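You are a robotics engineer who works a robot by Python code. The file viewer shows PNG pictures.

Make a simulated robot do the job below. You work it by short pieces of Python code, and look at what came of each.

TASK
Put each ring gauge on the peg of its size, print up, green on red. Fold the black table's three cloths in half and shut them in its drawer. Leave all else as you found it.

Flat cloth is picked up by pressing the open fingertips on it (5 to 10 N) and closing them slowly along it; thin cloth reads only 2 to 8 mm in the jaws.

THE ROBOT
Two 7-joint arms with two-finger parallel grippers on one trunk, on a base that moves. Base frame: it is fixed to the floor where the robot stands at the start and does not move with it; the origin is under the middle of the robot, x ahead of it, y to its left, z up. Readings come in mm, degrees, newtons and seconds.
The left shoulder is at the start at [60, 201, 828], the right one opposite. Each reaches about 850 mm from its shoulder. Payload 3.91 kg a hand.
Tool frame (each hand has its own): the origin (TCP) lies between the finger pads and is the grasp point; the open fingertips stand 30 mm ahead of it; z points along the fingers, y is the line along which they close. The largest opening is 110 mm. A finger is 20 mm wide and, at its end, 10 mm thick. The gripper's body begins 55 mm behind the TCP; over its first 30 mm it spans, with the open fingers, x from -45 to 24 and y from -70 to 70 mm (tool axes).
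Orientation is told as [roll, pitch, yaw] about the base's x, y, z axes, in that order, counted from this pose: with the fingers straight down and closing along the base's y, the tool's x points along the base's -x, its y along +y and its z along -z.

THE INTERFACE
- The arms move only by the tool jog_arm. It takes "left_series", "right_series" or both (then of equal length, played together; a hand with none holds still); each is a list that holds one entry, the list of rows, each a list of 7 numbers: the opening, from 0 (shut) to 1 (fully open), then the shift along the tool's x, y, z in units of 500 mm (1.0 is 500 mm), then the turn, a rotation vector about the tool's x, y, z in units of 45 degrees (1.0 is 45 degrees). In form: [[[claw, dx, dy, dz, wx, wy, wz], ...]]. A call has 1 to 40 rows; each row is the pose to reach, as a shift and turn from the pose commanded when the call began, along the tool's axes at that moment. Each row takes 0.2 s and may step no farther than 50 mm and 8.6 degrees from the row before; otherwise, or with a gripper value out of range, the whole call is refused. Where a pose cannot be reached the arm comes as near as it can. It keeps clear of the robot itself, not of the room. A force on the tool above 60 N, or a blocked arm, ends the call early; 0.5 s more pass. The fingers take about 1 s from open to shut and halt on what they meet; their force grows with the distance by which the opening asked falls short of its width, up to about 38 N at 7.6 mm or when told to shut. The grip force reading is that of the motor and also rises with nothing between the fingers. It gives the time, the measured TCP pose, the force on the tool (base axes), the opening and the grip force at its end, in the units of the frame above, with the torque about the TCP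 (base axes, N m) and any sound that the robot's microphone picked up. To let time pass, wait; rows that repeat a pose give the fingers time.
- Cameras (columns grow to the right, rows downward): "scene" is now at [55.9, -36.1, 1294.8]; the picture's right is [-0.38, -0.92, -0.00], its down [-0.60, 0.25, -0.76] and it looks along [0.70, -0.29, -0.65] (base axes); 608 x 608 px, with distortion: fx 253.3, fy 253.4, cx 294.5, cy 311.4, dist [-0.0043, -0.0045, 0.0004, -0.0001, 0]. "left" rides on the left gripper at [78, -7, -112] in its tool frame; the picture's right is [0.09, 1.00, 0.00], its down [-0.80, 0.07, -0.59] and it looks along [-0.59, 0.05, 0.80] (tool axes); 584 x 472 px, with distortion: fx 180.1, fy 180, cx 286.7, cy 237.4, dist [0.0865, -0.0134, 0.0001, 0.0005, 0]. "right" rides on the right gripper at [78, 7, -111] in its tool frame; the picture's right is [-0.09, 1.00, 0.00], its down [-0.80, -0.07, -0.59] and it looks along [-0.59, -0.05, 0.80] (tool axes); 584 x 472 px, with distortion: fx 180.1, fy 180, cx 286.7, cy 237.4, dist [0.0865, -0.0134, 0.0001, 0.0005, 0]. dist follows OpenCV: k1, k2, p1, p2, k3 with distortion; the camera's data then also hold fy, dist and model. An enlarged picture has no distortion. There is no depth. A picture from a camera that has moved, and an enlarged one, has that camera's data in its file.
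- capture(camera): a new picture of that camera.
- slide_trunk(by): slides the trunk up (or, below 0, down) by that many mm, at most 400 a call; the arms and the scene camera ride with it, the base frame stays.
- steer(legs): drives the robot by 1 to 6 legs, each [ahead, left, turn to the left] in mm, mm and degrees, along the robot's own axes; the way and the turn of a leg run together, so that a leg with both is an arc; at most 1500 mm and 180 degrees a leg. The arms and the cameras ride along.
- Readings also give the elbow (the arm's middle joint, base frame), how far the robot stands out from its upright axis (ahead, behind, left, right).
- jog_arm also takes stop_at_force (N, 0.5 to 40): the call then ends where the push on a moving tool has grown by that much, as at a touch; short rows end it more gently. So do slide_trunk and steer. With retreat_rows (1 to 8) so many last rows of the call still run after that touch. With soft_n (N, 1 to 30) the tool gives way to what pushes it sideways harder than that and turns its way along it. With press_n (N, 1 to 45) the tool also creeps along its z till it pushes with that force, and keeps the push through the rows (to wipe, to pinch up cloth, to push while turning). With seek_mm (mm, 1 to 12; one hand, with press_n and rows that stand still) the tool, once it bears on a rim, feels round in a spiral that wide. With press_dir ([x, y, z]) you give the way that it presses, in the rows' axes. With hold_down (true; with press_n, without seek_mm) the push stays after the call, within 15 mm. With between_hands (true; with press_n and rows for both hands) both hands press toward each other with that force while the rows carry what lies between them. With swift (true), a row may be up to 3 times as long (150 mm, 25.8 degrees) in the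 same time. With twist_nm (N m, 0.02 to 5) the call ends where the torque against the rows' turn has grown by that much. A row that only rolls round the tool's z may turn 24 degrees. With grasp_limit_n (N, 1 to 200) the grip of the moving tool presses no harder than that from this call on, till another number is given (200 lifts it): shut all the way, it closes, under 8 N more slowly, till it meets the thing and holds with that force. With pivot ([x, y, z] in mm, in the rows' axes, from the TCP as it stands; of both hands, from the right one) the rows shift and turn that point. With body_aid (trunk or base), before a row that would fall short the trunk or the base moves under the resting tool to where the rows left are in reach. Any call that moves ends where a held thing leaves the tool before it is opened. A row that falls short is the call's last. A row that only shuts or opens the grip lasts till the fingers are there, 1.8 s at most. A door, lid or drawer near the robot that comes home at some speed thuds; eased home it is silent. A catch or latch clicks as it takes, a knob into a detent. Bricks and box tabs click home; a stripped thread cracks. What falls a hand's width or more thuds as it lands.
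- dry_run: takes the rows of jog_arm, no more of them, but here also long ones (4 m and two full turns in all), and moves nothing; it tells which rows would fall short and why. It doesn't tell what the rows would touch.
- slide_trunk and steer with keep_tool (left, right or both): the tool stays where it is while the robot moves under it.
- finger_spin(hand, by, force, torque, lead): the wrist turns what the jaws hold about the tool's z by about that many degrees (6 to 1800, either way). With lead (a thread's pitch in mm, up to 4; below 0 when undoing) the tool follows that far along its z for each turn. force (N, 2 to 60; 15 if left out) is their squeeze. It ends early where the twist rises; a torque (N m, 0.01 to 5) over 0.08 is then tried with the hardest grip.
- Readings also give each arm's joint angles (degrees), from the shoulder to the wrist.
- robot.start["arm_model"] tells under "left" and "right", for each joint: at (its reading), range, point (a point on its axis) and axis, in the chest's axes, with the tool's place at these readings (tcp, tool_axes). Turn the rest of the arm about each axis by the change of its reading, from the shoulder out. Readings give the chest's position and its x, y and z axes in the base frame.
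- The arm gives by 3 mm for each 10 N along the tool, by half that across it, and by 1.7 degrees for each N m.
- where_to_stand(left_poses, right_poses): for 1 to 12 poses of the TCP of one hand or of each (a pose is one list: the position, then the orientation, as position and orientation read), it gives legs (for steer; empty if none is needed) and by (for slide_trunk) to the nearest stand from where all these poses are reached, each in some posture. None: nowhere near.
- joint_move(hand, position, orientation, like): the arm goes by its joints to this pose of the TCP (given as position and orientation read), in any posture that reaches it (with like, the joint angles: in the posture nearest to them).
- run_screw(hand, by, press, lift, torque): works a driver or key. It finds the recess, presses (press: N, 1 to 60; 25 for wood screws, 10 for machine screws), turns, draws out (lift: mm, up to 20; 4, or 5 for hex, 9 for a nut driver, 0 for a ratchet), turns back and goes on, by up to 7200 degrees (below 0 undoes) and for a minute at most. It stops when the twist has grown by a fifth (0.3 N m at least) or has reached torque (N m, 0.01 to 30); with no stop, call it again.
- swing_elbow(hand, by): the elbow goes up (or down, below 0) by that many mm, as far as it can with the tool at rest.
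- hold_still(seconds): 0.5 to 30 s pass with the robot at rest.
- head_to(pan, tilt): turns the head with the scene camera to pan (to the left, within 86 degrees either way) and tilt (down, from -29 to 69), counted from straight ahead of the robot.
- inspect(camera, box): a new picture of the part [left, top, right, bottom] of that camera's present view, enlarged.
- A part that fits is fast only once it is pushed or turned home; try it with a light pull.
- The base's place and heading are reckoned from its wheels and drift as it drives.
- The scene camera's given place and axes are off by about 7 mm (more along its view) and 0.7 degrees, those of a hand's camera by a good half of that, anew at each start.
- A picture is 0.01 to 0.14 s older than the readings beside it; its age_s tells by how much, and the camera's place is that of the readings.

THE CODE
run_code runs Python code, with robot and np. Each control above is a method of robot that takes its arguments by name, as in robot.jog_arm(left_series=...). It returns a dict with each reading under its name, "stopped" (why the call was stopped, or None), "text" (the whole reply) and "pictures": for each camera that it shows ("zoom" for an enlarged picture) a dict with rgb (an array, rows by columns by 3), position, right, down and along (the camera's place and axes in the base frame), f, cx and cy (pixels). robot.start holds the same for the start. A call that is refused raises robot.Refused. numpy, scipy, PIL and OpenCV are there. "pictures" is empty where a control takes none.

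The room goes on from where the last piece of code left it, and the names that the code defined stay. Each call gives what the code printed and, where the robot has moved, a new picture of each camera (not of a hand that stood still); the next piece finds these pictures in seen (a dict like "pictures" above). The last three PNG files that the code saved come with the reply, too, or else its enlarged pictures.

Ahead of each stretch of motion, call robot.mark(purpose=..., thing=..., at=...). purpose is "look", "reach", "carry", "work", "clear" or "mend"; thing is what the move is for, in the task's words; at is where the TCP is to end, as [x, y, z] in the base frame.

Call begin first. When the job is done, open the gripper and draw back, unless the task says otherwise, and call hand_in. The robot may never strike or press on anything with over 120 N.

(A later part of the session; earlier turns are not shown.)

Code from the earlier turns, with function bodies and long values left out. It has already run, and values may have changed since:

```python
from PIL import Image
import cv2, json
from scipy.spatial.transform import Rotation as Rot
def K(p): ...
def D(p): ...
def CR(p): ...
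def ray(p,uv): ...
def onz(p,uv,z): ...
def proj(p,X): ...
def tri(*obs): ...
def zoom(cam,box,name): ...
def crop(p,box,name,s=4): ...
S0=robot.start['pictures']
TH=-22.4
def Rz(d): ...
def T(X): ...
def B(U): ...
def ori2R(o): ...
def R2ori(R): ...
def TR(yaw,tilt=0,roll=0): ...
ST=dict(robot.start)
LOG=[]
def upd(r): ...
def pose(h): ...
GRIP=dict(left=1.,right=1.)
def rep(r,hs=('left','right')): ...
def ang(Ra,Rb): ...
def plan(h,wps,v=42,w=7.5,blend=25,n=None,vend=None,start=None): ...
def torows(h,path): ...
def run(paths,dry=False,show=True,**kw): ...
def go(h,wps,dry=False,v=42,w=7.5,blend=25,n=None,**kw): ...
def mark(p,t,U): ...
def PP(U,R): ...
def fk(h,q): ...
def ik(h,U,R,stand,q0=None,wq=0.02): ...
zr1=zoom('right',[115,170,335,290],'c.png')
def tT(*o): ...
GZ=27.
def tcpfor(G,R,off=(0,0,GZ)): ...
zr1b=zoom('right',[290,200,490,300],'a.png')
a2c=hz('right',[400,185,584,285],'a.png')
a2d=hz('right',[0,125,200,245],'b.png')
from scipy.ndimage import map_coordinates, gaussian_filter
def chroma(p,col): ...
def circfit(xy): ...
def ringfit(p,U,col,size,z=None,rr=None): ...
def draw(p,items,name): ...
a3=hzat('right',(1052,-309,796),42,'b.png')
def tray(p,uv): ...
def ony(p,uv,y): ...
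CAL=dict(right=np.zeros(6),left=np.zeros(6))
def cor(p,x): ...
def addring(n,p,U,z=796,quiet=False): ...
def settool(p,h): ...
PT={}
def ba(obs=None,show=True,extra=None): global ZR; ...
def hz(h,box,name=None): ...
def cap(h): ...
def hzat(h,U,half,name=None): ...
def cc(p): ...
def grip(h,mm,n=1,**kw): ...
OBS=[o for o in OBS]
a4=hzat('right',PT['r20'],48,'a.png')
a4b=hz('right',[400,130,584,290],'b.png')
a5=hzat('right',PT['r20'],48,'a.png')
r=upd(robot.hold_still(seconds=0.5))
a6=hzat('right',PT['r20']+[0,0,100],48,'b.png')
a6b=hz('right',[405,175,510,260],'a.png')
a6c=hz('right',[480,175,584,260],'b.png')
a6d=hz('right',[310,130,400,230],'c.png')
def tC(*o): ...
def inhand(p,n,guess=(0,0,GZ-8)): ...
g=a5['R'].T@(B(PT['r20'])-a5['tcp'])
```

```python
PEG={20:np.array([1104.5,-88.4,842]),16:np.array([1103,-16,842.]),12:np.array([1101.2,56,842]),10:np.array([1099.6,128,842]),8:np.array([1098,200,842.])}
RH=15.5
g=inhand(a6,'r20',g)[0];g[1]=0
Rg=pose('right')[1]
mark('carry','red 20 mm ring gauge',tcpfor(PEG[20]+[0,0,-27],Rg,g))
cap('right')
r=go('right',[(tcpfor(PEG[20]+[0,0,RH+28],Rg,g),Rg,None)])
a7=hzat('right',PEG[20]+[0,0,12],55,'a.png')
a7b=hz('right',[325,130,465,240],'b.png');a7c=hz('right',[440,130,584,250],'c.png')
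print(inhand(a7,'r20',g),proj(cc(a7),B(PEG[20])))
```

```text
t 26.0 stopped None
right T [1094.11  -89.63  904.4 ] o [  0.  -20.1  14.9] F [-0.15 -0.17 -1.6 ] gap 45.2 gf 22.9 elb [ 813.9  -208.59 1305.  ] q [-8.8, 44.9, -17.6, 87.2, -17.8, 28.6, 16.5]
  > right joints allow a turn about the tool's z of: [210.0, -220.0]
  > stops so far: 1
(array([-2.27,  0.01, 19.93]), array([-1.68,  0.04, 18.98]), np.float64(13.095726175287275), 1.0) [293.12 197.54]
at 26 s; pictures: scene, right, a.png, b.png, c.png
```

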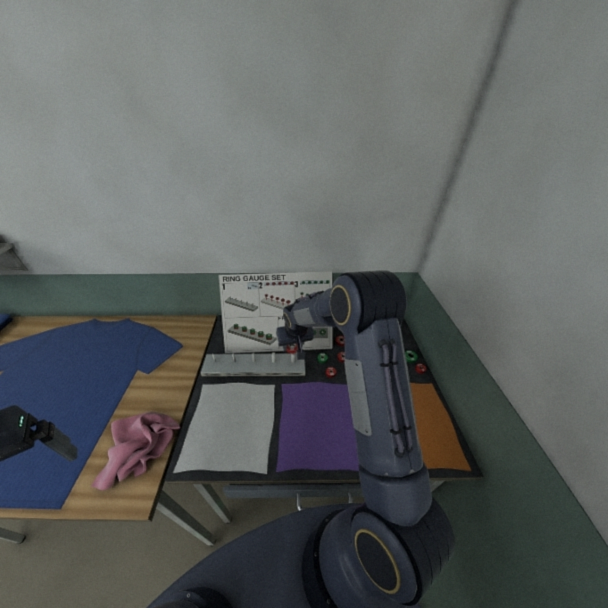

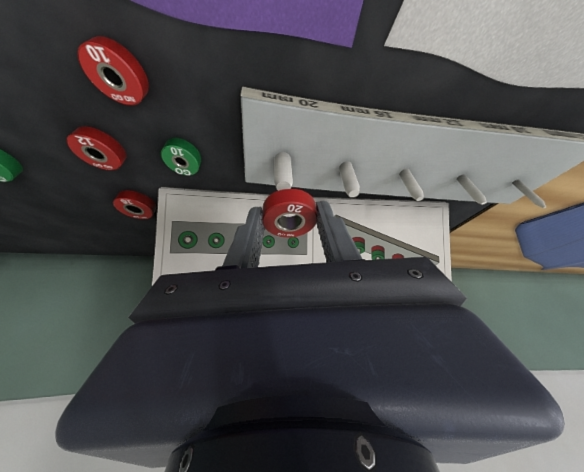

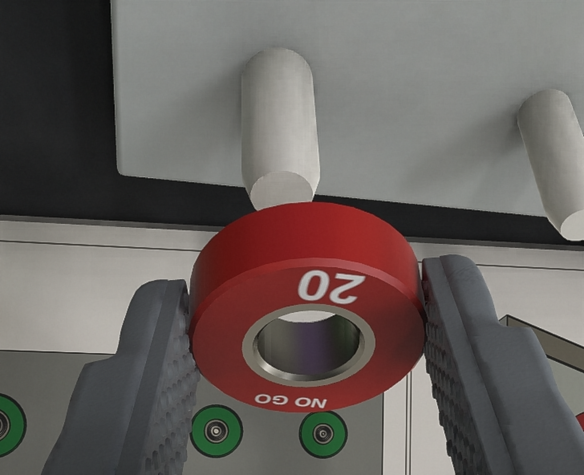

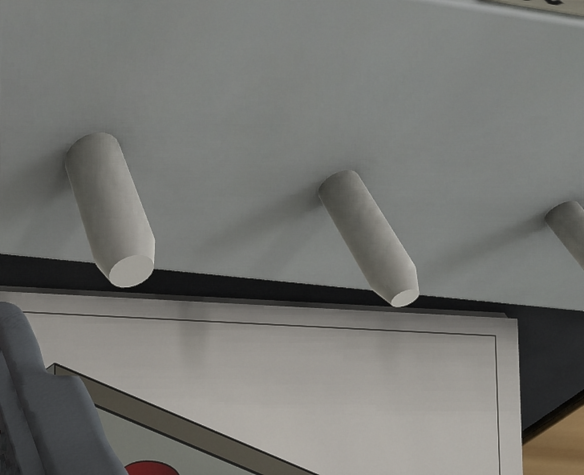

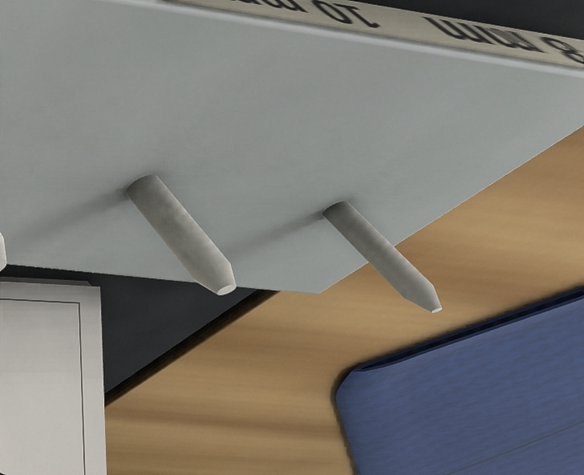

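```python
for n,p,uv in [('p20',a6b,(215.5,292.5)),('p20',a2c,(147.5,293)),('p20',a7,(282,195)),('p16',a6b,(458,310.5)),('p16',a2c,(308.5,301)),('p16',a7b,(131.5,271)),
  ('p12',a6c,(337.5,325.5)),('p12',a2c,(458,309.5)),('p12',a7b,(404.5,298)),('p10',a6c,(553,341.5)),('p10',a7c,(227,289.5)),('p8',a7c,(437,310))]: OBS.append((n,p,uv))
a7d=hz('right',[55,20,215,230],'a.png')
for n in('r10','r12','r16','g10'): addring(n,a7d,PT[n],795.2)
ba()
for p,uv in [(a7,(277,72)),(a7b,(92,150)),(a7b,(338,183)),(a7c,(141,185)),(a7c,(334,209))]: print([T(onz(cc(p),uv,z)) for z in (798,800,802)])
```

```text
r10 (array([1064.07, -227.58,  795.2 ]), np.float64(8.108022565179644), 0.9888888888888889, array([240.37, 130.99]))
r12 (array([1136.12, -280.22,  795.2 ]), np.float64(9.189547426322934), 0.9444444444444444, array([195.89, 301.16]))
r16 (array([1220.82, -284.99,  795.2 ]), np.float64(11.2828442346567), 0.8888888888888888, array([275.41, 426.13]))
g10 (array([1129.07, -201.13,  795.2 ]), np.float64(8.237520783551235), 0.8222222222222222, array([381.36, 312.05]))
cal [  0.49  -1.13   1.17  -0.21  -0.18   0.21 795.55   9.7    0.72 844.29] sd [0.47 0.36 1.2  0.11 0.13 0.06 0.79 0.22 0.39 1.05]
[('r20', 0.28), ('r20', 0.16), ('r10', 0.4), ('r10', 0.04), ('r12', 0.12), ('r12', 0.18), ('r8', 0.06), ('r8', 0.08), ('g20', 0.02), ('g20', 0.03), ('g12', 0.02), ('g12', 0.02), ('g8', 0.0), ('g16', 0.0), ('r16', 0.14), ('r20', 0.29), ('r20', 0.26), ('r10', 0.12), ('g10', 0.17), ('p20', 0.21), ('p20', 0.12), ('p20', 0.04), ('p16', 0.27), ('p16', 0.36), ('p16', 0.04), ('p12', 0.14), ('p12', 0.04), ('p12', 0.05), ('p10', 0.21), ('p10', 0.08), ('p8', 0.0), ('r10', 0.11), ('r12', 0.16), ('r16', 0.19), ('g10', 0.1), ('f', 0.05), ('f', 0.52), ('f', 0.16), ('f', 0.19), ('f', 0.19), ('f', 0.07), ('f', 0.3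), ('f', 0.61)]
{'g10': array([1128.04, -200.59,  795.55]), 'g12': array([1099.22, -474.36,  795.55]), 'g16': array([1169.08, -393.68,  795.55]), 'g20': array([1140.15, -537.74,  795.55]), 'g8': array([1150.66, -457.06,  795.55]), 'p10': array([1097.55,  123.98,  844.29]), 'p12': array([1099.17,   52.1 ,  844.29]), 'p16': array([1100.73,  -19.6 ,  844.29]), 'p20': array([1102.19,  -91.4 ,  844.29]), 'p8': array([1095.86,  195.3 ,  844.29]), 'r10': array([1063.41, -226.65,  795.55]), 'r12': array([1134.31, -278.61,  795.55]), 'r16': array([1218.18, -283.42,  795.55]), 'r20': array([1053.28, -309.84,  795.55]), 'r8': array([1083.88, -556.65,  795.55])}
[array([1102.34,  -91.48,  798.  ]), array([1101.06,  -91.73,  800.  ]), array([1099.77,  -91.98,  802.  ])]
[array([1101.39,  -18.7 ,  798.  ]), array([1100.11,  -19.74,  800.  ]), array([1098.84,  -20.79,  802.  ])]
[array([1100.78,   54.63,  798.  ]), array([1099.51,   52.78,  800.  ]), array([1098.24,   50.93,  802.  ])]
[array([1099.77,  127.8 ,  798.  ]), array([1098.52,  125.16,  800.  ]), array([1097.26,  122.51,  802.  ])]
[array([1098.48,  201.  ,  798.  ]), array([1097.24,  197.55,  800.  ]), array([1096. ,  194.1,  802. ])]
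at 26 s; pictures: a.png
```

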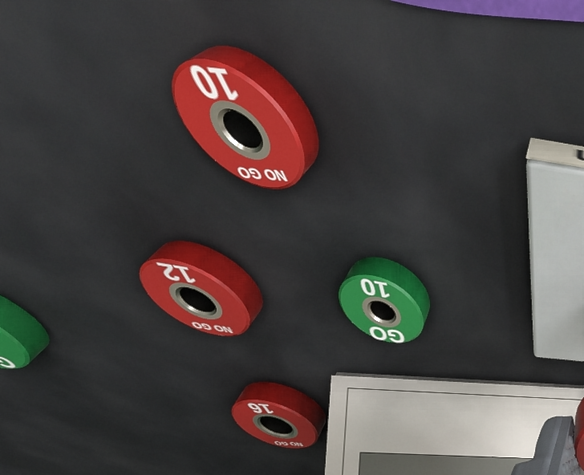

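```python
for s in PEG: PEG[s]=PT['p%d'%s].copy()
ZS=800.3;RH=15.2
def line(h,U,R=None,g=None,step=5):
    p,R1=pose(h);n=max(1,int(np.ceil(np.linalg.norm(B(U)-p)/step)))
    return [(p+(B(U)-p)*(i+1)/n,R1 if R is None else R,GRIP[h] if g is None else g/110) for i in range(n)]
g=a5['R'].T@(B(PT['r20'])-a5['tcp']);g=inhand(a7,'r20',g)[0];print(g)
cap('right')
r=go('right',[(tcpfor(PEG[20]+[0,0,RH+3],Rg,g),Rg,None)],v=15)
cap('right');print(T(pose('right')[0])-tcpfor(PEG[20]+[0,0,RH+3],Rg,g))
r=run({'right':line('right',tcpfor([*PEG[20][:2],ZS+RH-1],Rg,g),Rg)},stop_at_force=8)
a8=hzat('right',[*PEG[20][:2],ZS+RH],55,'a.png');print(T(a8['tcp']+a8['R']@g))
```

```text
[-2.    0.03 19.48]
t 27.4 stopped None
right T [1094.57  -94.42  880.1 ] o [  0.1 -19.5  14.9] F [-0.41 -0.06 -1.6 ] gap 45.2 gf 22.8 elb [ 825.21 -207.17 1293.  ] q [-6.9, 47.4, -17.2, 87.2, -17.6, 26.2, 15.9]
  > right joints allow a turn about the tool's z of: [210.0, -220.0]
  > stops so far: 1
[ 0.66 -0.61  0.04]
t 29.7 stopped None
right T [1094.44  -93.06  834.8 ] o [  0.1 -20.   14.9] F [-0.51 -0.86  4.6 ] gap 45.2 gf 22.3 elb [ 843.26 -193.24 1268.  ] q [-5.7, 53.1, -18.0, 87.1, -17.8, 20.1, 16.9]
  > right joints allow a turn about the tool's z of: [220.0, -220.0]
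  > stops so far: 1
[1102.76  -90.67  817.27]
at 30 s; pictures: scene, right, a.png
```

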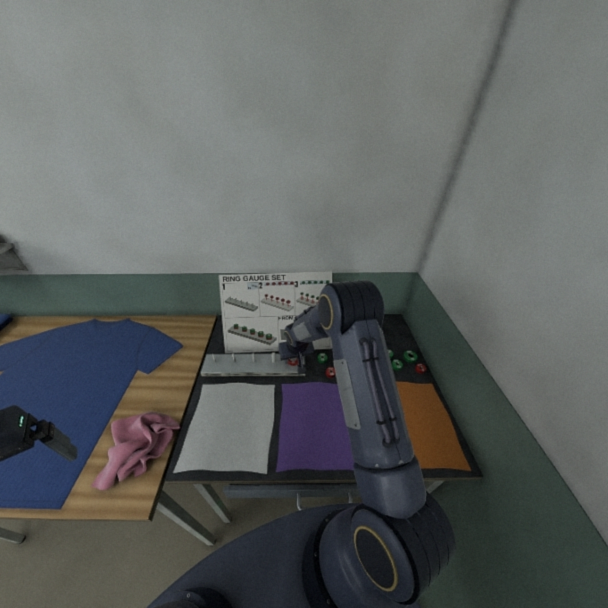

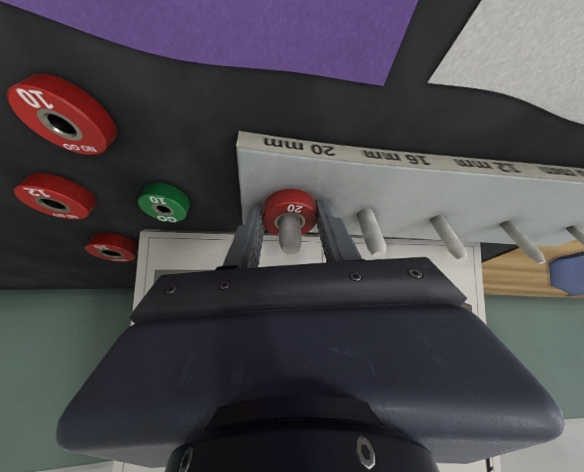

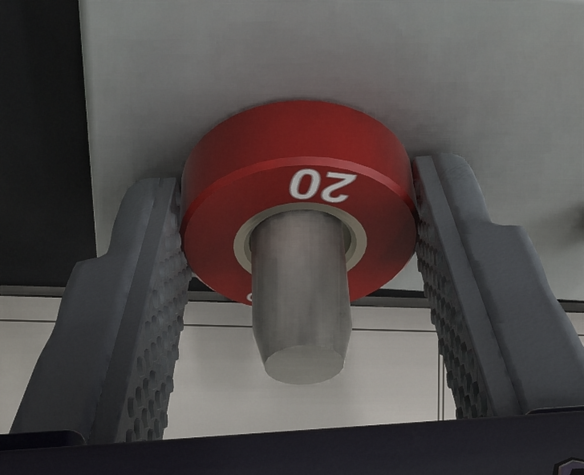

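```python
CMD={'right':(B(tcpfor([*PEG[20][:2],ZS+RH-1],Rg,g)),Rg.copy()),'left':pose('left')}
def meas(h): return np.array(ST[h+'_position'],float),ori2R(ST[h+'_orientation'])
def pose(h): return CMD[h]
def resync(hs=('left','right')):
    for h in hs: CMD[h]=meas(h)
def run(paths,dry=False,show=True,free=True,**kw):
    n=max(len(p) for p in paths.values())
    a={h+'_series':[torows(h,p+[p[-1]]*(n-len(p)))] for h,p in paths.items()}
    if dry:
        r=robot.dry_run(**a);print(r['text']);return r
    r=upd(robot.jog_arm(**a,**kw));LOG.append(r)
    for h,p in paths.items():
        GRIP[h]=p[-1][2];pm,Rm=meas(h);q,Rq=p[-1][:2]
        if r['stopped'] or 'press_n' in kw or 'soft_n' in kw: CMD[h]=(pm,Rm)
        elif free and np.linalg.norm(pm-q)<3: CMD[h]=(q+0.35*(pm-q),Rq@Rot.from_rotvec(0.35*Rot.from_matrix(Rq.T@Rm).as_rotvec()).as_matrix())
        else: CMD[h]=(q,Rq)
    if show:
        rep(r,list(paths))
        for h,p in paths.items(): print('  err',h,T(meas(h)[0]-p[-1][0]),round(ang(meas(h)[1],p[-1][1]),2))
    return r
def rep(r,hs=('left','right')):
    print('t',r.get('time_s'),'stopped',r.get('stopped'),'chest z',ST['chest position'][2])
    for h in hs:
        o=np.array(ST[h+'_orientation'],float);o[2]-=TH
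        print(' ',h,T(ST[h+'_position']).round(1),'o',o.round(1),'F',T(ST[h+'_contact_force']).round(1),'gap',ST[h+'_finger_gap'],'gf',ST[h+'_grip_force'],'elb',T(ST[h+'_elbow']).round(),'q',ST[h+'_joint angles'])
    known=('time_s','left_','right_','trunk travel','robot x','stands out','chest','head pan','at ','left joints allow','right joints allow','stops so far')
    for l in r['text'].split('\n'):
        if not l.startswith(known): print('  >',l)
OD={20:46.5,16:42,12:37.5,10:35.5,8:33}
ZG=788.5
def release_to(size,wps,lift=58,dry=False,**kw):
    """open a little round the ring, rise off the peg and flow on through wps"""
    p,R=pose('right');o=OD[size]+10;old=GRIP['right'];GRIP['right']=o/110
    path=[(p,R,o/110)]+plan('right',[(T(p)+[0,0,lift],R,o)]+wps,blend=14,**kw)
    GRIP['right']=old
    return run({'right':path},dry)
OBS.append(('p20',a8,(304,364)))
R1=TR(15,15)
G=np.array([*PT['r10'][:2],ZG])
mark('reach','red 10 mm ring gauge',tcpfor(G,R1))
r=release_to(20,[(tcpfor(G+[0,0,70],R1),R1,58),(tcpfor(G,R1),R1,55)])
b1=hzat('right',PT['r10'],48,'a.png');print(ringfit(cc(b1),PT['r10'],'r',10),b1['R'].T@(B(PT['r10'])-b1['tcp']))
s_=zoom('scene',[190,330,350,400],'b.png')
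```

```text
t 32.6 stopped None chest z 1068.0
  right [1056.4 -228.3  814. ] o [  0.1 -15.3  15. ] F [-0.1 -0.4  0.1] gap 56.2 gf 0.0 elb [ 842. -287. 1276.] q [12.4, 44.7, -13.4, 97.5, -17.4, 17.0, 0.2]
  err right [-0.27  0.19 -0.58] 0.32
(array([1062.54, -226.41,  795.55]), np.float64(8.01076341473448), 0.9777777777777777, array([300.59, 234.81])) [-2.03 -0.48 19.69]
at 33 s; pictures: scene, right, a.png, b.png
```

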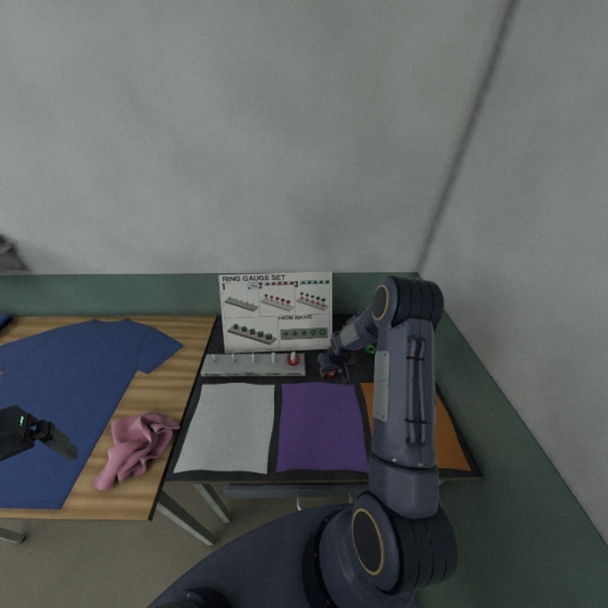

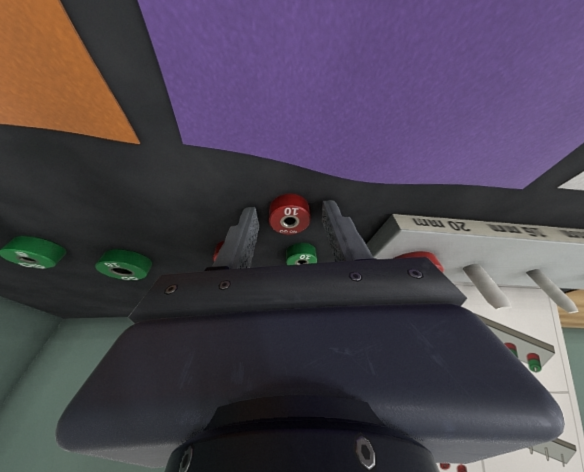

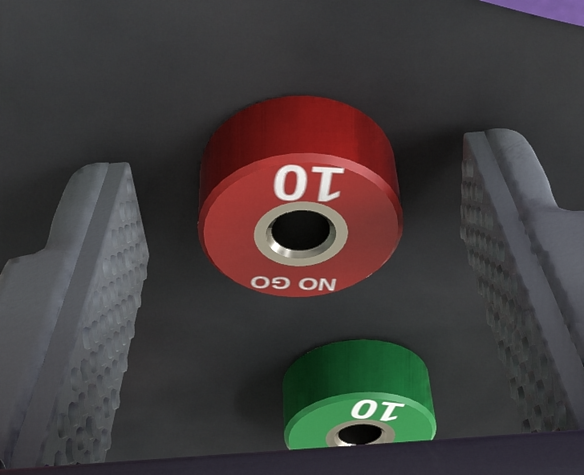

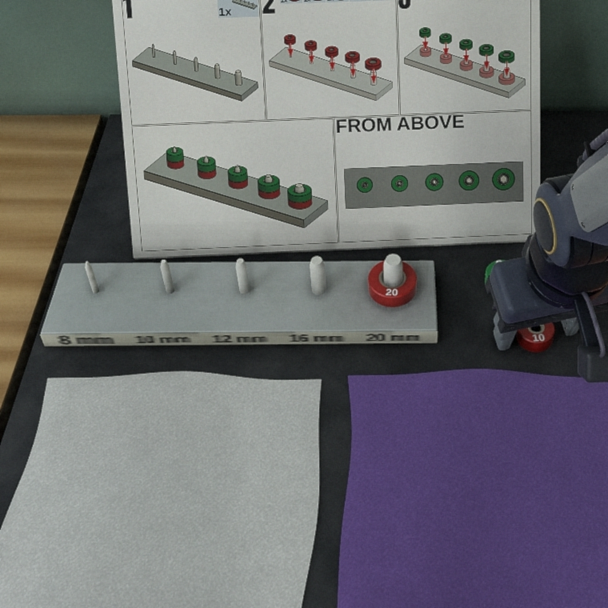

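```python
def pegpts(p,c,size):
    r=size/2-0.1;rt=max(size/2-3,1.0);o=T(p['position']);d=np.array(c[:2])-o[:2];d/=np.linalg.norm(d);n=np.array([-d[1],d[0],0])
    a=np.linspace(0,2*np.pi,40,endpoint=False);c=np.array(c,float)
    cur=[c+rt*np.c_[np.cos(a),np.sin(a),0*a]]
    for s in(-1,1): cur.append(np.array([c+s*r*n-[0,0,z] for z in np.linspace(10,24,12)]))
    return cur
def pegfit(p,c,size,name=None,rng=2.5):
    q=cc(p);I=gaussian_filter(p['rgb'].astype(float).mean(2),1.0);gy,gx=np.gradient(I)
    cur=pegpts(q,c,size);UV=[proj(q,x@Rz(TH).T) for x in cur];N=[]
    for uv in UV:
        t=np.gradient(uv,axis=0);t/=np.linalg.norm(t,axis=1)[:,None];N.append(np.c_[-t[:,1],t[:,0]])
    UV=np.vstack(UV);N=np.vstack(N);c0=proj(q,B(c));J=np.array([proj(q,B(np.array(c)+e))-c0 for e in np.eye(3)[:2]])
    best=(-1,)
    for du in np.arange(-rng,rng+.01,.1):
        for dv in np.arange(-rng,rng+.01,.1):
            w=UV+np.array([du,dv])@J
            s=np.sqrt(np.abs(map_coordinates(gx,[w[:,1],w[:,0]],order=1)*N[:,0]+map_coordinates(gy,[w[:,1],w[:,0]],order=1)*N[:,1])).mean()
            if s>best[0]: best=(s,du,dv,w)
    if name:
        im=p['rgb'].copy()
        for w in best[3]: cv2.circle(im,(int(w[0]*16),int(w[1]*16)),10,(0,0,255),-1,cv2.LINE_AA,4)
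        Image.fromarray(im).save(name)
    return np.array(c)+[best[1],best[2],0],best[0]
HELD={}
def take(n):
    grip('right',0,grasp_limit_n=25,show=False)
    p=hzat('right',PT[n],48);f=ringfit(cc(p),PT[n],n[0],int(n[1:]))
    HELD.update(n=n,g=p['R'].T@(B(f[0])-p['tcp']),R=p['R'].copy(),pic=p);print('took',n,'gap',ST['right_finger_gap'],'gf',ST['right_grip_force'],f[:3],HELD['g'])
def yawto(R,yaw):
    y=T(R[:,1]);return Rz(yaw-(np.degrees(np.arctan2(y[1],y[0]))-90))@R
def carry(yaw,via=None,gap=22,dry=False,lift=82):
    n=HELD['n'];s=int(n[1:]);R=yawto(HELD['R'],yaw);HELD['Rp']=R;g=HELD['g'];p,R1=pose('right')
    mark('carry',('red' if n[0]=='r' else 'green')+' %d mm ring gauge'%s,tcpfor([*PEG[s][:2],ZS+RH*(1 if n[0]=='r' else 2)],R,g))
    w=via if via else [(T(p)+[0,0,lift],R1,None)]
    r=go('right',w+[(tcpfor(PEG[s]+[0,0,RH+gap],R,g),R,None)],dry=dry,blend=20)
    if dry: return
    p=hzat('right',PEG[s]+[0,0,10],50);HELD['hov']=p;ih=inhand(p,n,g);print('in hand',ih)
    f=pegfit(p,PEG[s],s,'a.png');print('peg',f,PEG[s]);HELD['peg']=f[0];HELD['g2']=ih[0]
def lower(peg=None,g=None):
    n=HELD['n'];s=int(n[1:]);R=HELD['Rp'];g=HELD['g2'] if g is None else g;P=HELD['peg'] if peg is None else np.array(peg)
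    zt=ZS+RH*(1 if n[0]=='r' else 2)
    p0=pose('right')[0];mid=B(tcpfor(P+[0,0,RH+4],R,g));end=B(tcpfor([*P[:2],zt-0.5],R,g));k=int(np.ceil((mid-end)[2]/5))
    path=[(p0+(mid-p0)*t,R,GRIP['right']) for t in (.3,.6,.85,1)]+[(mid+(end-mid)*(i+1)/k,R,GRIP['right']) for i in range(k)]
    r=run({'right':path},stop_at_force=9,free=False)
    p=hzat('right',[*P[:2],zt],55,'b.png');print('ring top at',T(p['tcp']+p['R']@g),'wanted',zt);HELD['down']=p
    return r
ZS=801.6
take('r10');carry(22)
```

```text
took r10 gap 33.8 gf 21.5 (array([1062.76, -225.97,  795.55]), np.float64(8.054962584857147), 0.9888888888888889) [-1.45  0.05 20.16]
t 37.7 stopped None chest z 1068.0
  right [1091.   120.7  899.6] o [ -0.1 -15.   22.3] F [-0.2 -0.1 -1. ] gap 33.8 gf 22.4 elb [ 826.  -89. 1227.] q [-20.4, 67.6, -12.4, 52.6, -15.0, 51.7, 22.4]
  err right [-0.41 -0.76 -0.99] 0.32
in hand (array([-1.41,  0.04, 20.15]), array([-0.97,  0.06, 19.43]), np.float64(8.044852680745054), 0.9777777777777777)
peg (array([1095.05,  122.08,  844.29]), np.float64(2.1162348122587638)) [1097.55  123.98  844.29]
at 38 s; pictures: scene, right, a.png
```

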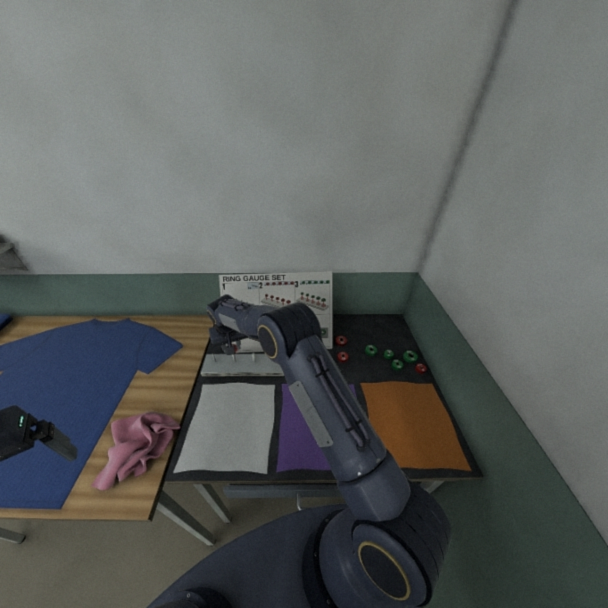

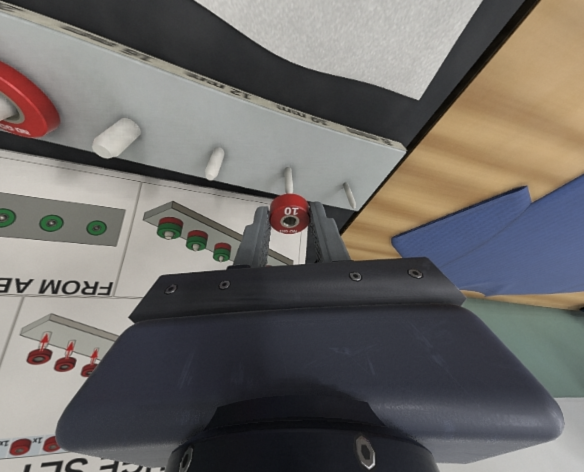

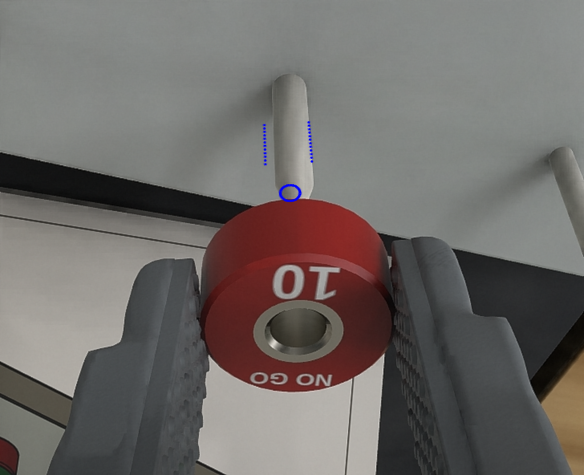

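```python
p=HELD['hov'];q=cc(p)
print('pred top',proj(q,B(PEG[10])),'foot',proj(q,B([*PEG[10][:2],ZS])))
print('sides',[T(onz(q,uv,z)) for uv,z in [((273,95),ZS+2),((306,95),ZS+2),((276,180),836),((313,180),836)]],'foot near edge',T(onz(q,(289,73),ZS)))
b2=hz('right',[185,130,245,190],'a.png');b3=hz('right',[322,165,382,220],'b.png');b4=hz('right',[80,105,155,170],'c.png')
for p_,s in((b2,12),(b3,8),(b4,16)): print(s,proj(cc(p_),B(PEG[s])))
```

```text
pred top [294.82 204.22] foot [288.77  87.8 ]
sides [array([1099.2 ,  120.58,  803.6 ]), array([1097.03,  127.96,  803.6 ]), array([1098.83,  120.54,  836.  ]), array([1096.67,  127.98,  836.  ])] foot near edge [1093.97  122.9   801.6 ]
12 [242.74 365.96]
8 [314.07 371.63]
16 [178.59 336.6 ]
at 38 s; pictures: a.png, b.png, c.png
```

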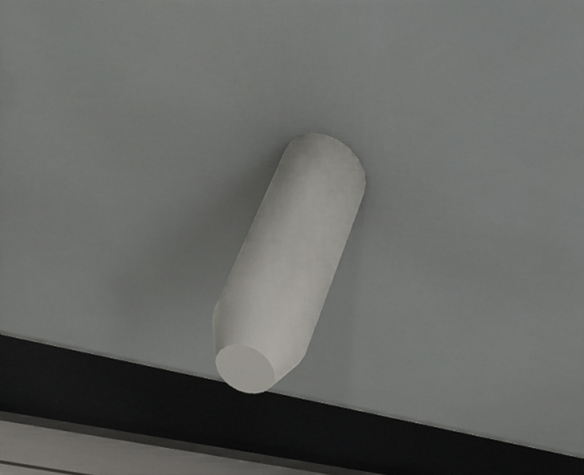

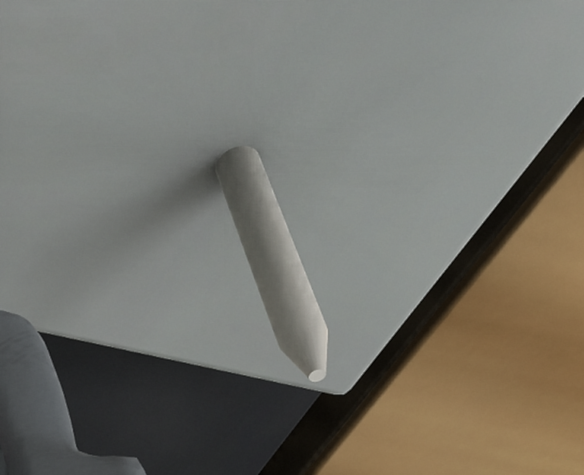

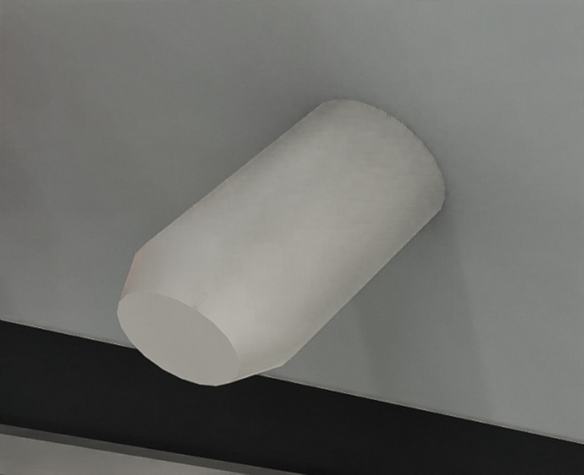

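```python
OBS+= [('p12',b2,(245,369)),('p8',b3,(316.5,375)),('p16',b4,(178,339))]
addring('r10',b1,PT['r10'],795.5,True)
OBS=[o for o in OBS if o[1] is not a8]
ba(show=False);print(CAL['right'],PT)
for s in PEG: PEG[s]=PT['p%d'%s].copy()
r=lower(PEG[10])
```

```text
[ 0.54 -1.21  0.78 -0.26 -0.13  0.23] {'g12': array([1098.82, -474.38,  795.64]), 'g16': array([1168.6 , -393.75,  795.64]), 'g20': array([1139.65, -537.68,  795.64]), 'g8': array([1150.24, -457.06,  795.64]), 'r10': array([1063.01, -226.56,  795.64]), 'r12': array([1133.99, -278.64,  795.64]), 'r16': array([1217.77, -283.44,  795.64]), 'r20': array([1053.08, -309.85,  795.64]), 'r8': array([1083.44, -556.63,  795.64]), 'g10': array([1127.74, -200.59,  795.64]), 'p10': array([1097.33,  124.08,  844.63]), 'p12': array([1099.03,   52.25,  844.63]), 'p16': array([1100.49,  -19.64,  844.63]), 'p20': array([1101.85,  -91.47,  844.63]), 'p8': array([1095.87,  195.75,  844.63])}
t 41.0 stopped None chest z 1068.1
  right [1091.5  121.7  836.3] o [  0.  -15.1  22.2] F [0.4 0.1 2.3] gap 33.8 gf 22.3 elb [ 838.  -78. 1192.] q [-18.5, 73.8, -12.7, 52.1, -15.2, 45.6, 23.2]
  err right [0.22 0.16 0.9 ] 0.24
ring top at [1097.51  124.27  817.28] wanted 816.8000000000001
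at 41 s; pictures: scene, right, b.png
```

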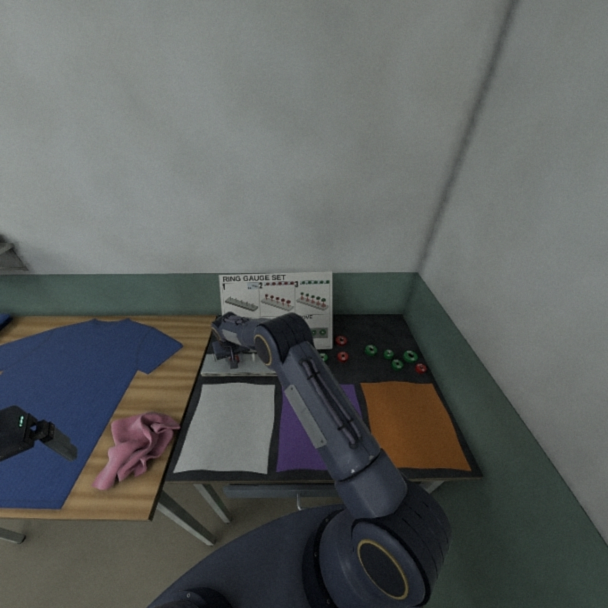

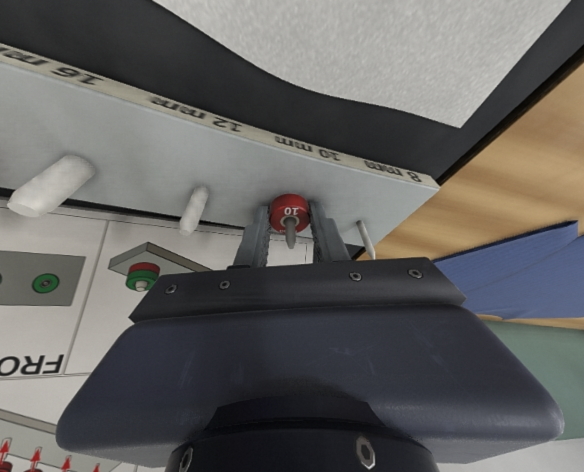

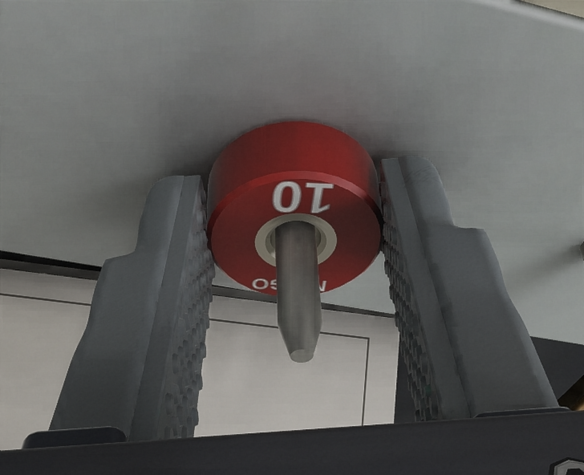

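```python
OD={20:46.5,16:42,12:37.5,10:35,8:33}
def fetch(prev,n,R,dry=False,wps=None):
    G=np.array([*PT[n][:2],ZG]);o=OD[int(n[1:])]+20
    if not dry: mark('reach',('red' if n[0]=='r' else 'green')+' %s mm ring gauge'%n[1:],tcpfor(G,R))
    r=release_to(prev,wps if wps else [(tcpfor(G+[0,0,75],R),R,o),(tcpfor(G,R),R,o)],dry=dry,lift=60 if HELD['n'][0]=='r' else 46)
    if dry: return False
    p=hzat('right',PT[n],48,'c.png');f=ringfit(cc(p),PT[n],n[0],int(n[1:]));g=p['R'].T@(B(f[0])-p['tcp']);print(n,f[:3],g);HELD['open']=p
    if f[2]>.6: OBS.append((n,p,f[3]))
    return r['stopped'] is None and abs(g[1])<4 and f[2]>.6 and abs(f[1]-int(n[1:])/2-3)<.4
def carry(yaw,via=None,gap=7,dry=False,lift=80):
    n=HELD['n'];s=int(n[1:]);R=yawto(HELD['R'],yaw);HELD['Rp']=R;g=HELD['g'];p,R1=pose('right')
    if not dry: mark('carry',('red' if n[0]=='r' else 'green')+' %d mm ring gauge'%s,tcpfor([*PEG[s][:2],ZS+RH*(1 if n[0]=='r' else 2)],R,g))
    w=via if via else [(T(p)+[0,0,lift],R1,None)]
    r=go('right',w+[(tcpfor(PEG[s]+[0,0,RH+gap+10],R,g),R,None),(tcpfor(PEG[s]+[0,0,RH+gap],R,g),R,None)],dry=dry,blend=18)
    if dry: return False
    p=hzat('right',PEG[s]+[0,0,10],50,'a.png');HELD['hov']=p;ih=inhand(p,n,g);HELD['g2']=ih[0]
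    e=T(p['tcp']+p['R']@ih[0])-PEG[s];print('in hand',ih,'ring-peg',e)
    return r['stopped'] is None and np.linalg.norm(ih[0]-g)<1 and np.linalg.norm(e[:2])<2.5
def lower(peg=None,g=None):
    n=HELD['n'];s=int(n[1:]);R=HELD['Rp'];g=HELD['g2'] if g is None else g;P=PEG[s] if peg is None else np.array(peg)
    zt=ZS+RH*(1 if n[0]=='r' else 2)
    p0=pose('right')[0];mid=B(tcpfor(P+[0,0,RH+2],R,g));end=B(tcpfor([*P[:2],zt-0.5],R,g));k=int(np.ceil((mid-end)[2]/5))
    path=[(mid,R,GRIP['right'])]+[(mid+(end-mid)*(i+1)/k,R,GRIP['right']) for i in range(k)]
    r=run({'right':path},stop_at_force=9,free=False)
    p=hzat('right',[*P[:2],zt],55,'b.png');z=T(p['tcp']+p['R']@g);print('ring top at',z,'wanted',zt);HELD['down']=p
    return abs(z[2]-zt)<2
if fetch(10,'r12',TR(12,17)):
    take('r12')
    if carry(20): print(lower())
```

```text
t 45.9 stopped None chest z 1068.0
  right [1126.4 -280.2  813.6] o [  0.  -17.2  12.1] F [-0.2 -0.1  0. ] gap 58.0 gf 0.0 elb [ 860. -317. 1244.] q [21.8, 49.1, -9.2, 81.5, -12.4, 24.4, -8.9]
  err right [ 0.1   0.07 -0.72] 0.22
r12 (array([1133.65, -278.42,  795.64]), np.float64(9.021211887120023), 1.0) [-1.72  0.23 19.46]
took r12 gap 35.8 gf 22.6 (array([1133.75, -278.39,  795.64]), np.float64(9.038352880407224), 1.0) [-1.97  0.04 19.8 ]
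t 50.7 stopped None chest z 1068.0
  right [1092.2   49.   884.8] o [  0.1 -17.3  19.9] F [-0.2 -0.2 -1.1] gap 35.8 gf 22.2 elb [ 826. -126. 1258.] q [-17.6, 59.8, -15.5, 69.1, -15.3, 39.0, 21.4]
  err right [ 0.39 -0.56 -0.39] 0.31
in hand (array([-1.97,  0.02, 19.8 ]), array([-1.35,  0.06, 18.8 ]), np.float64(9.06971866977259), 1.0) ring-peg [ 0.46 -0.54 21.86]
t 53.4 stopped None chest z 1068.1
  right [1091.7   49.7  835.7] o [  0.1 -17.2  19.9] F [ 0.6 -0.3  1.9] gap 35.8 gf 22.4 elb [ 839. -114. 1231.] q [-16.1, 65.1, -15.8, 68.6, -15.3, 34.1, 22.2]
  err right [-0.08  0.09  1.04] 0.22
ring top at [1098.92   52.47  817.44] wanted 816.8000000000001
True
at 53 s; pictures: scene, right, c.png, a.png, b.png
```

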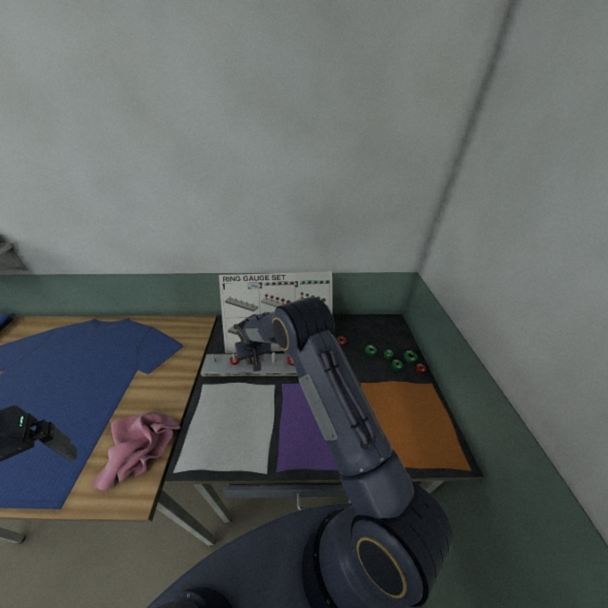

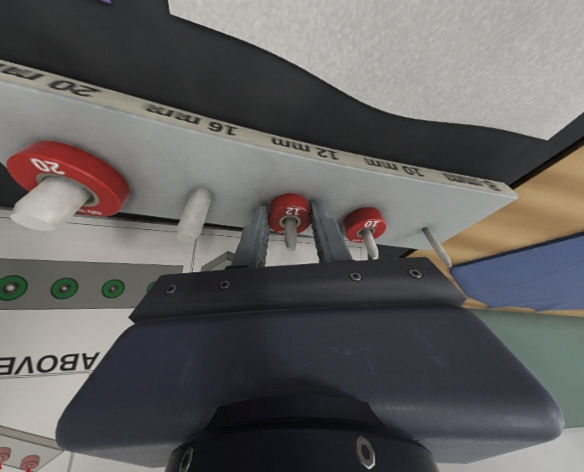

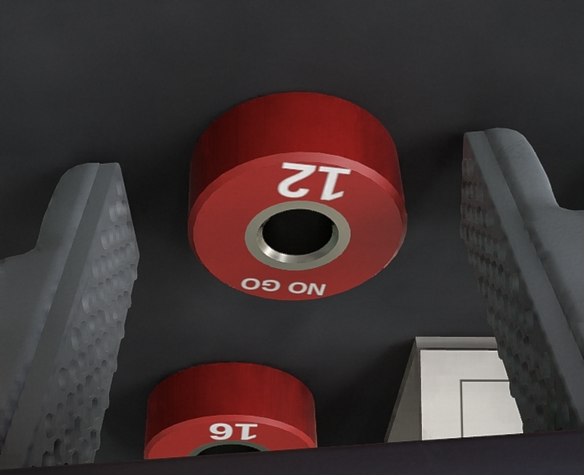

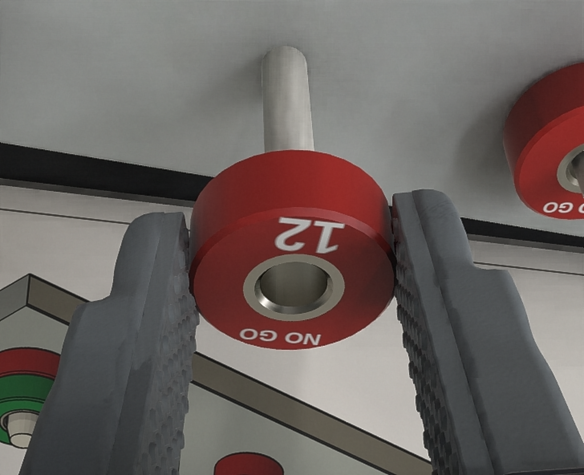

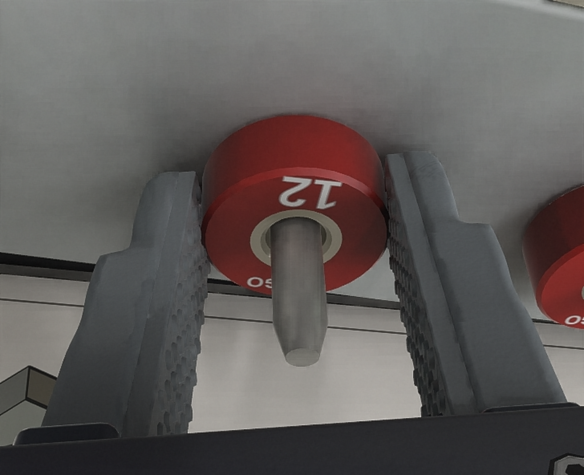

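```python
po=HELD['open']
c0=tC((po,(416,338)),(a7d,(332,376)));print(c0)
# plane through the edge from two views
def edgeplane(p,a,b):
    o,d1=ray(cc(p),a);_,d2=ray(cc(p),b);n=np.cross(d1,d2);return T(o),T(n/np.linalg.norm(n))
pl=[edgeplane(po,(420,350),(419,439)),edgeplane(a7d,(332,380),(326,474))]
d=np.cross(pl[0][1],pl[1][1]);d/=d[2];print(d)
s_=zoom('scene',[295,262,365,372],'a.png')
sp=robot.capture(camera='scene')['pictures']['scene']
print('scene r16 offset',T(onz(sp,(342,339),795.6)),PT['r16'])
print('card top',tT((S0['scene'],(348,172.5)),(sp,(332,271.5))))
```

```text
(array([1182.67, -244.25,  782.67]), array([1.54, 1.54]))
[0.63 0.02 1.  ]
scene r16 offset [1212.36 -294.03  795.6 ] [1217.77 -283.44  795.64]
card top (array([1325.5 , -248.52, 1038.41]), array([4.95, 4.95]))
at 53 s; pictures: a.png
```

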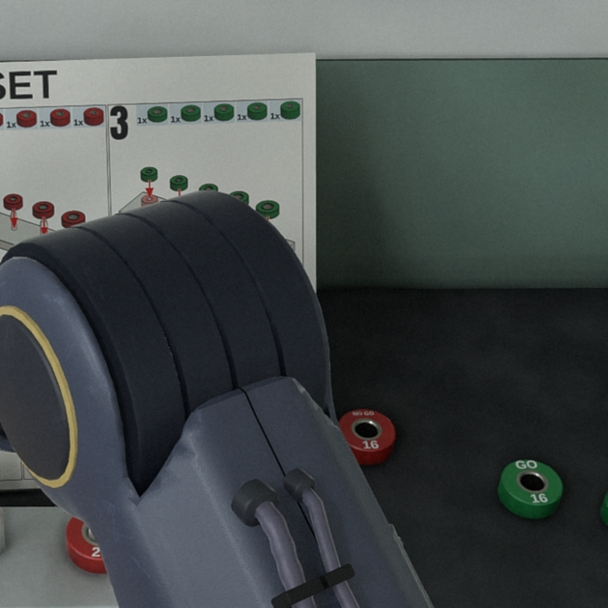

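```python
def box(x,y,z,st=5):
    return np.array(np.meshgrid(*[np.linspace(a,b,max(2,int(abs(b-a)/st)+1)) for a,b in(x,y,z)])).reshape(3,-1).T
def handpts(gap):
    P=[]
    for s in(-1,1):
        P+=[box((-10,10),(s*gap/2,s*(gap/2+10)),(5,30),3),box((-10,10),(s*gap/2,s*(gap/2+18)),(-55,5))]
    P+=[box((-45,24),(-72,72),(-55,-85),8),box((-45,35),(-80,80),(-85,-125),10),box((50,105),(-25,35),(-90,-140),10)]
    a=np.linspace(0,2*np.pi,16,endpoint=False)
    P+=[np.c_[55*np.cos(a),55*np.sin(a),0*a+z] for z in(-140,-170,-205,-250)]
    return np.vstack(P)
def clear(path,skip=()):
    out=dict(card=1e9,wall=1e9,ring=1e9,table=1e9,peg=1e9)
    for p,R,g in path:
        X=(p+handpts(max(g*110,33))@R.T)@Rz(TH)
        front=(1182+0.6*(X[:,2]-781)-(X[:,1]+244)*0.1-X[:,0])/1.17
        side=-244-X[:,1];top=X[:,2]-1050
        dd=np.c_[front,side,top];d=np.where(dd.max(1)>0,np.linalg.norm(np.maximum(dd,0),axis=1),dd.max(1))
        out['card']=min(out['card'],d.min());out['wall']=min(out['wall'],(X[:,1]-WALL).min());out['table']=min(out['table'],X[:,2].min()-780.5)
        for n,c in PT.items():
            if n in skip or n in DONE: continue
            rad=OD[int(n[1:])]/2 if n[0]!='p' else int(n[1:])/2
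            d=np.linalg.norm(np.maximum(np.c_[np.hypot(*(X[:,:2]-c[:2]).T)-rad,X[:,2]-c[2]],0),axis=1).min();k='peg' if n[0]=='p' else 'ring';out[k]=min(out[k],d)
    return {k:round(float(v),1) for k,v in out.items()}
DONE={'r20','r10','r12'}
print('wall',[T(onz(cc(a2d),uv,780.5)) for uv in[(0,210),(160,340),(320,470)]],[T(onz(cc(zr1),uv,780.5)) for uv in [(0,75),(68,370)]])
WALL=-590
stand=(445.6,-90.7,1068,22.3)
for yaw,tilt in[(45,22),(55,22),(65,22),(65,28),(75,25)]:
    R=TR(yaw,tilt);U=tcpfor([*PT['r16'][:2],ZG],R)
    print(yaw,tilt,clear([(B(U),R,58/110)],['r16']),ik('right',U,R,stand,ST['right_joint angles']))
for yaw,tilt in[(-90,20),(-75,22),(-65,25),(-55,28)]:
    for n in('r8','g20'):
        R=TR(yaw,tilt);U=tcpfor([*PT[n][:2],ZG],R)
        print(n,yaw,tilt,clear([(B(U),R,(OD[int(n[1:])]+14)/110)],[n]),ik('right',U,R,stand,ST['right_joint angles']))
```

```text
wall [array([1107.41, -596.3 ,  780.5 ]), array([1176.63, -595.55,  780.5 ]), array([1298.35, -594.21,  780.5 ])] [array([1020.4 , -595.12,  780.5 ]), array([1319.94, -591.77,  780.5 ])]
45 22 {'card': 4.5, 'wall': 175.8, 'ring': 59.3, 'table': 1.5, 'peg': 146.5} (array([ 35.55,  62.55,  10.  ,  49.39,  -9.72,  45.78, -53.56]), np.float64(0.01474931528903828), array([ 884.34, -362.4 , 1155.61]))
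55 22 {'card': 8.6, 'wall': 161.2, 'ring': 60.7, 'table': 1.5, 'peg': 149.7} (array([ 36.22,  65.  ,  11.26,  43.6 ,  -8.13,  52.44, -65.23]), np.float64(0.01646158253581791), array([ 887.9 , -362.88, 1141.14]))
65 22 {'card': 13.6, 'wall': 151.1, 'ring': 62.0, 'table': 1.5, 'peg': 155.7} (array([ 36.  ,  68.16,  11.25,  36.3 ,  -6.44,  60.08, -76.29]), np.float64(0.019781291683427113), array([ 893.1 , -357.89, 1123.92]))
65 28 {'card': 13.8, 'wall': 139.1, 'ring': 47.3, 'table': 0.7, 'peg': 162.7} (array([ 40.03,  67.88,  16.54,  38.53,  -4.48,  57.75, -80.34]), np.float64(0.018501403141444234), array([ 886.33, -378.49, 1119.56]))
75 25 {'card': 20.2, 'wall': 140.0, 'ring': 54.7, 'table': 1.1, 'peg': 168.3} (array([ 36.57,  72.57,  11.89,  26.85,  -3.03,  68.78, -88.68]), np.float64(0.027510359848430442), array([ 897.49, -354.87, 1098.29]))
r8 -90 20 {'card': 205.7, 'wall': 19.1, 'ring': 0.3, 'table': 1.8, 'peg': 306.3} (array([ 26.38,  58.65, -42.02,  61.88,   3.55,  43.76,  67.65]), np.float64(0.005642811149855744), array([ 883.91, -323.13, 1190.25]))
g20 -90 20 {'card': 161.5, 'wall': 38.1, 'ring': 1.6, 'table': 1.8, 'peg': 288.1} (array([ 29.49,  65.07, -36.68,  44.09,  -1.12,  54.75,  73.58]), np.float64(0.01222716603483177), array([ 895.29, -329.12, 1151.15]))
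r8 -75 22 {'card': 218.2, 'wall': 4.1, 'ring': 2.5, 'table': 1.5, 'peg': 298.7} (array([ 25.49,  55.76, -40.83,  69.04,   2.14,  33.57,  53.7 ]), np.float64(0.002864538795631225), array([ 877.  , -323.14, 1206.44]))
g20 -75 22 {'card': 173.5, 'wall': 23.0, 'ring': 2.5, 'table': 1.5, 'peg': 280.7} (array([ 27.07,  61.78, -37.55,  53.6 ,  -1.12,  43.47,  59.43]), np.float64(0.0066330720428738445), array([ 890.56, -321.88, 1172.72]))
r8 -65 25 {'card': 230.5, 'wall': -2.6, 'ring': 2.2, 'table': 1.1, 'peg': 299.8} (array([ 24.87,  53.9 , -40.14,  74.61,   0.5 ,  24.76,  45.29]), np.float64(0.0026213076686194916), array([ 872.09, -322.99, 1216.75]))
g20 -65 25 {'card': 183.9, 'wall': 16.3, 'ring': 2.2, 'table': 1.1, 'peg': 275.9} (array([ 25.32,  59.74, -38.25,  60.54,  -1.8 ,  34.11,  50.82]), np.float64(0.003632422591216817), array([ 886.9 , -316.4 , 1186.25]))
r8 -55 28 {'card': 238.4, 'wall': -8.9, 'ring': 1.0, 'table': 0.7, 'peg': 310.2} (array([ 26.13,  51.48, -37.43,  79.78,  -2.04,  15.7 ,  36.71]), np.float64(0.0041403435558618066), array([ 864.55, -331.89, 1226.84]))
g20 -55 28 {'card': 196.5, 'wall': 10.0, 'ring': 0.3, 'table': 0.7, 'peg': 280.9} (array([ 25.07,  57.4 , -37.15,  66.87,  -2.87,  24.5 ,  41.69]), np.float64(0.002259545087924284), array([ 881.38, -318.74, 1198.73]))
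at 53 s; pictures: none, as the robot has not moved
```

```python
def relpath(size,wps,lift=60):
    p,R=pose('right');o=OD[size]+10;old=GRIP['right'];GRIP['right']=o/110
    path=[(p,R,o/110)]+plan('right',[(T(p)+[0,0,lift],R,o)]+wps,blend=14);GRIP['right']=old;return path
R=TR(65,22);G=np.array([*PT['r16'][:2],ZG+0.5])
w=[(tcpfor([1130,-240,868],TR(50,20)),TR(50,20),56),(tcpfor(G+[-12,-8,55],R),R,58),(tcpfor(G+[0,0,25],R),R,58),(tcpfor(G,R),R,58)]
path=relpath(12,w);c=clear(path[3:],['r16']);print(c);run({'right':path},dry=True)
if c['card']>10:
    ok=fetch(12,'r16',R,wps=w);print(ok)
```

```text
{'card': 13.6, 'wall': 147.2, 'ring': 62.5, 'table': 2.0, 'peg': 17.8}
every row is in reach
t 58.0 stopped None chest z 1067.4
  right [1213.6 -292.7  813.9] o [ -0.1 -22.2  65. ] F [-0.4  0.1  0.4] gap 55.8 gf 0.0 elb [ 890. -371. 1123.] q [38.4, 67.4, 18.4, 38.3, -13.8, 59.4, -73.7]
  err right [ 0.12 -0.11 -0.13] 0.22
r16 (array([1216.17, -284.28,  795.64]), np.float64(11.013846205889104), 1.0) [-2.2   0.79 20.54]
True
at 58 s; pictures: scene, right, c.png
```

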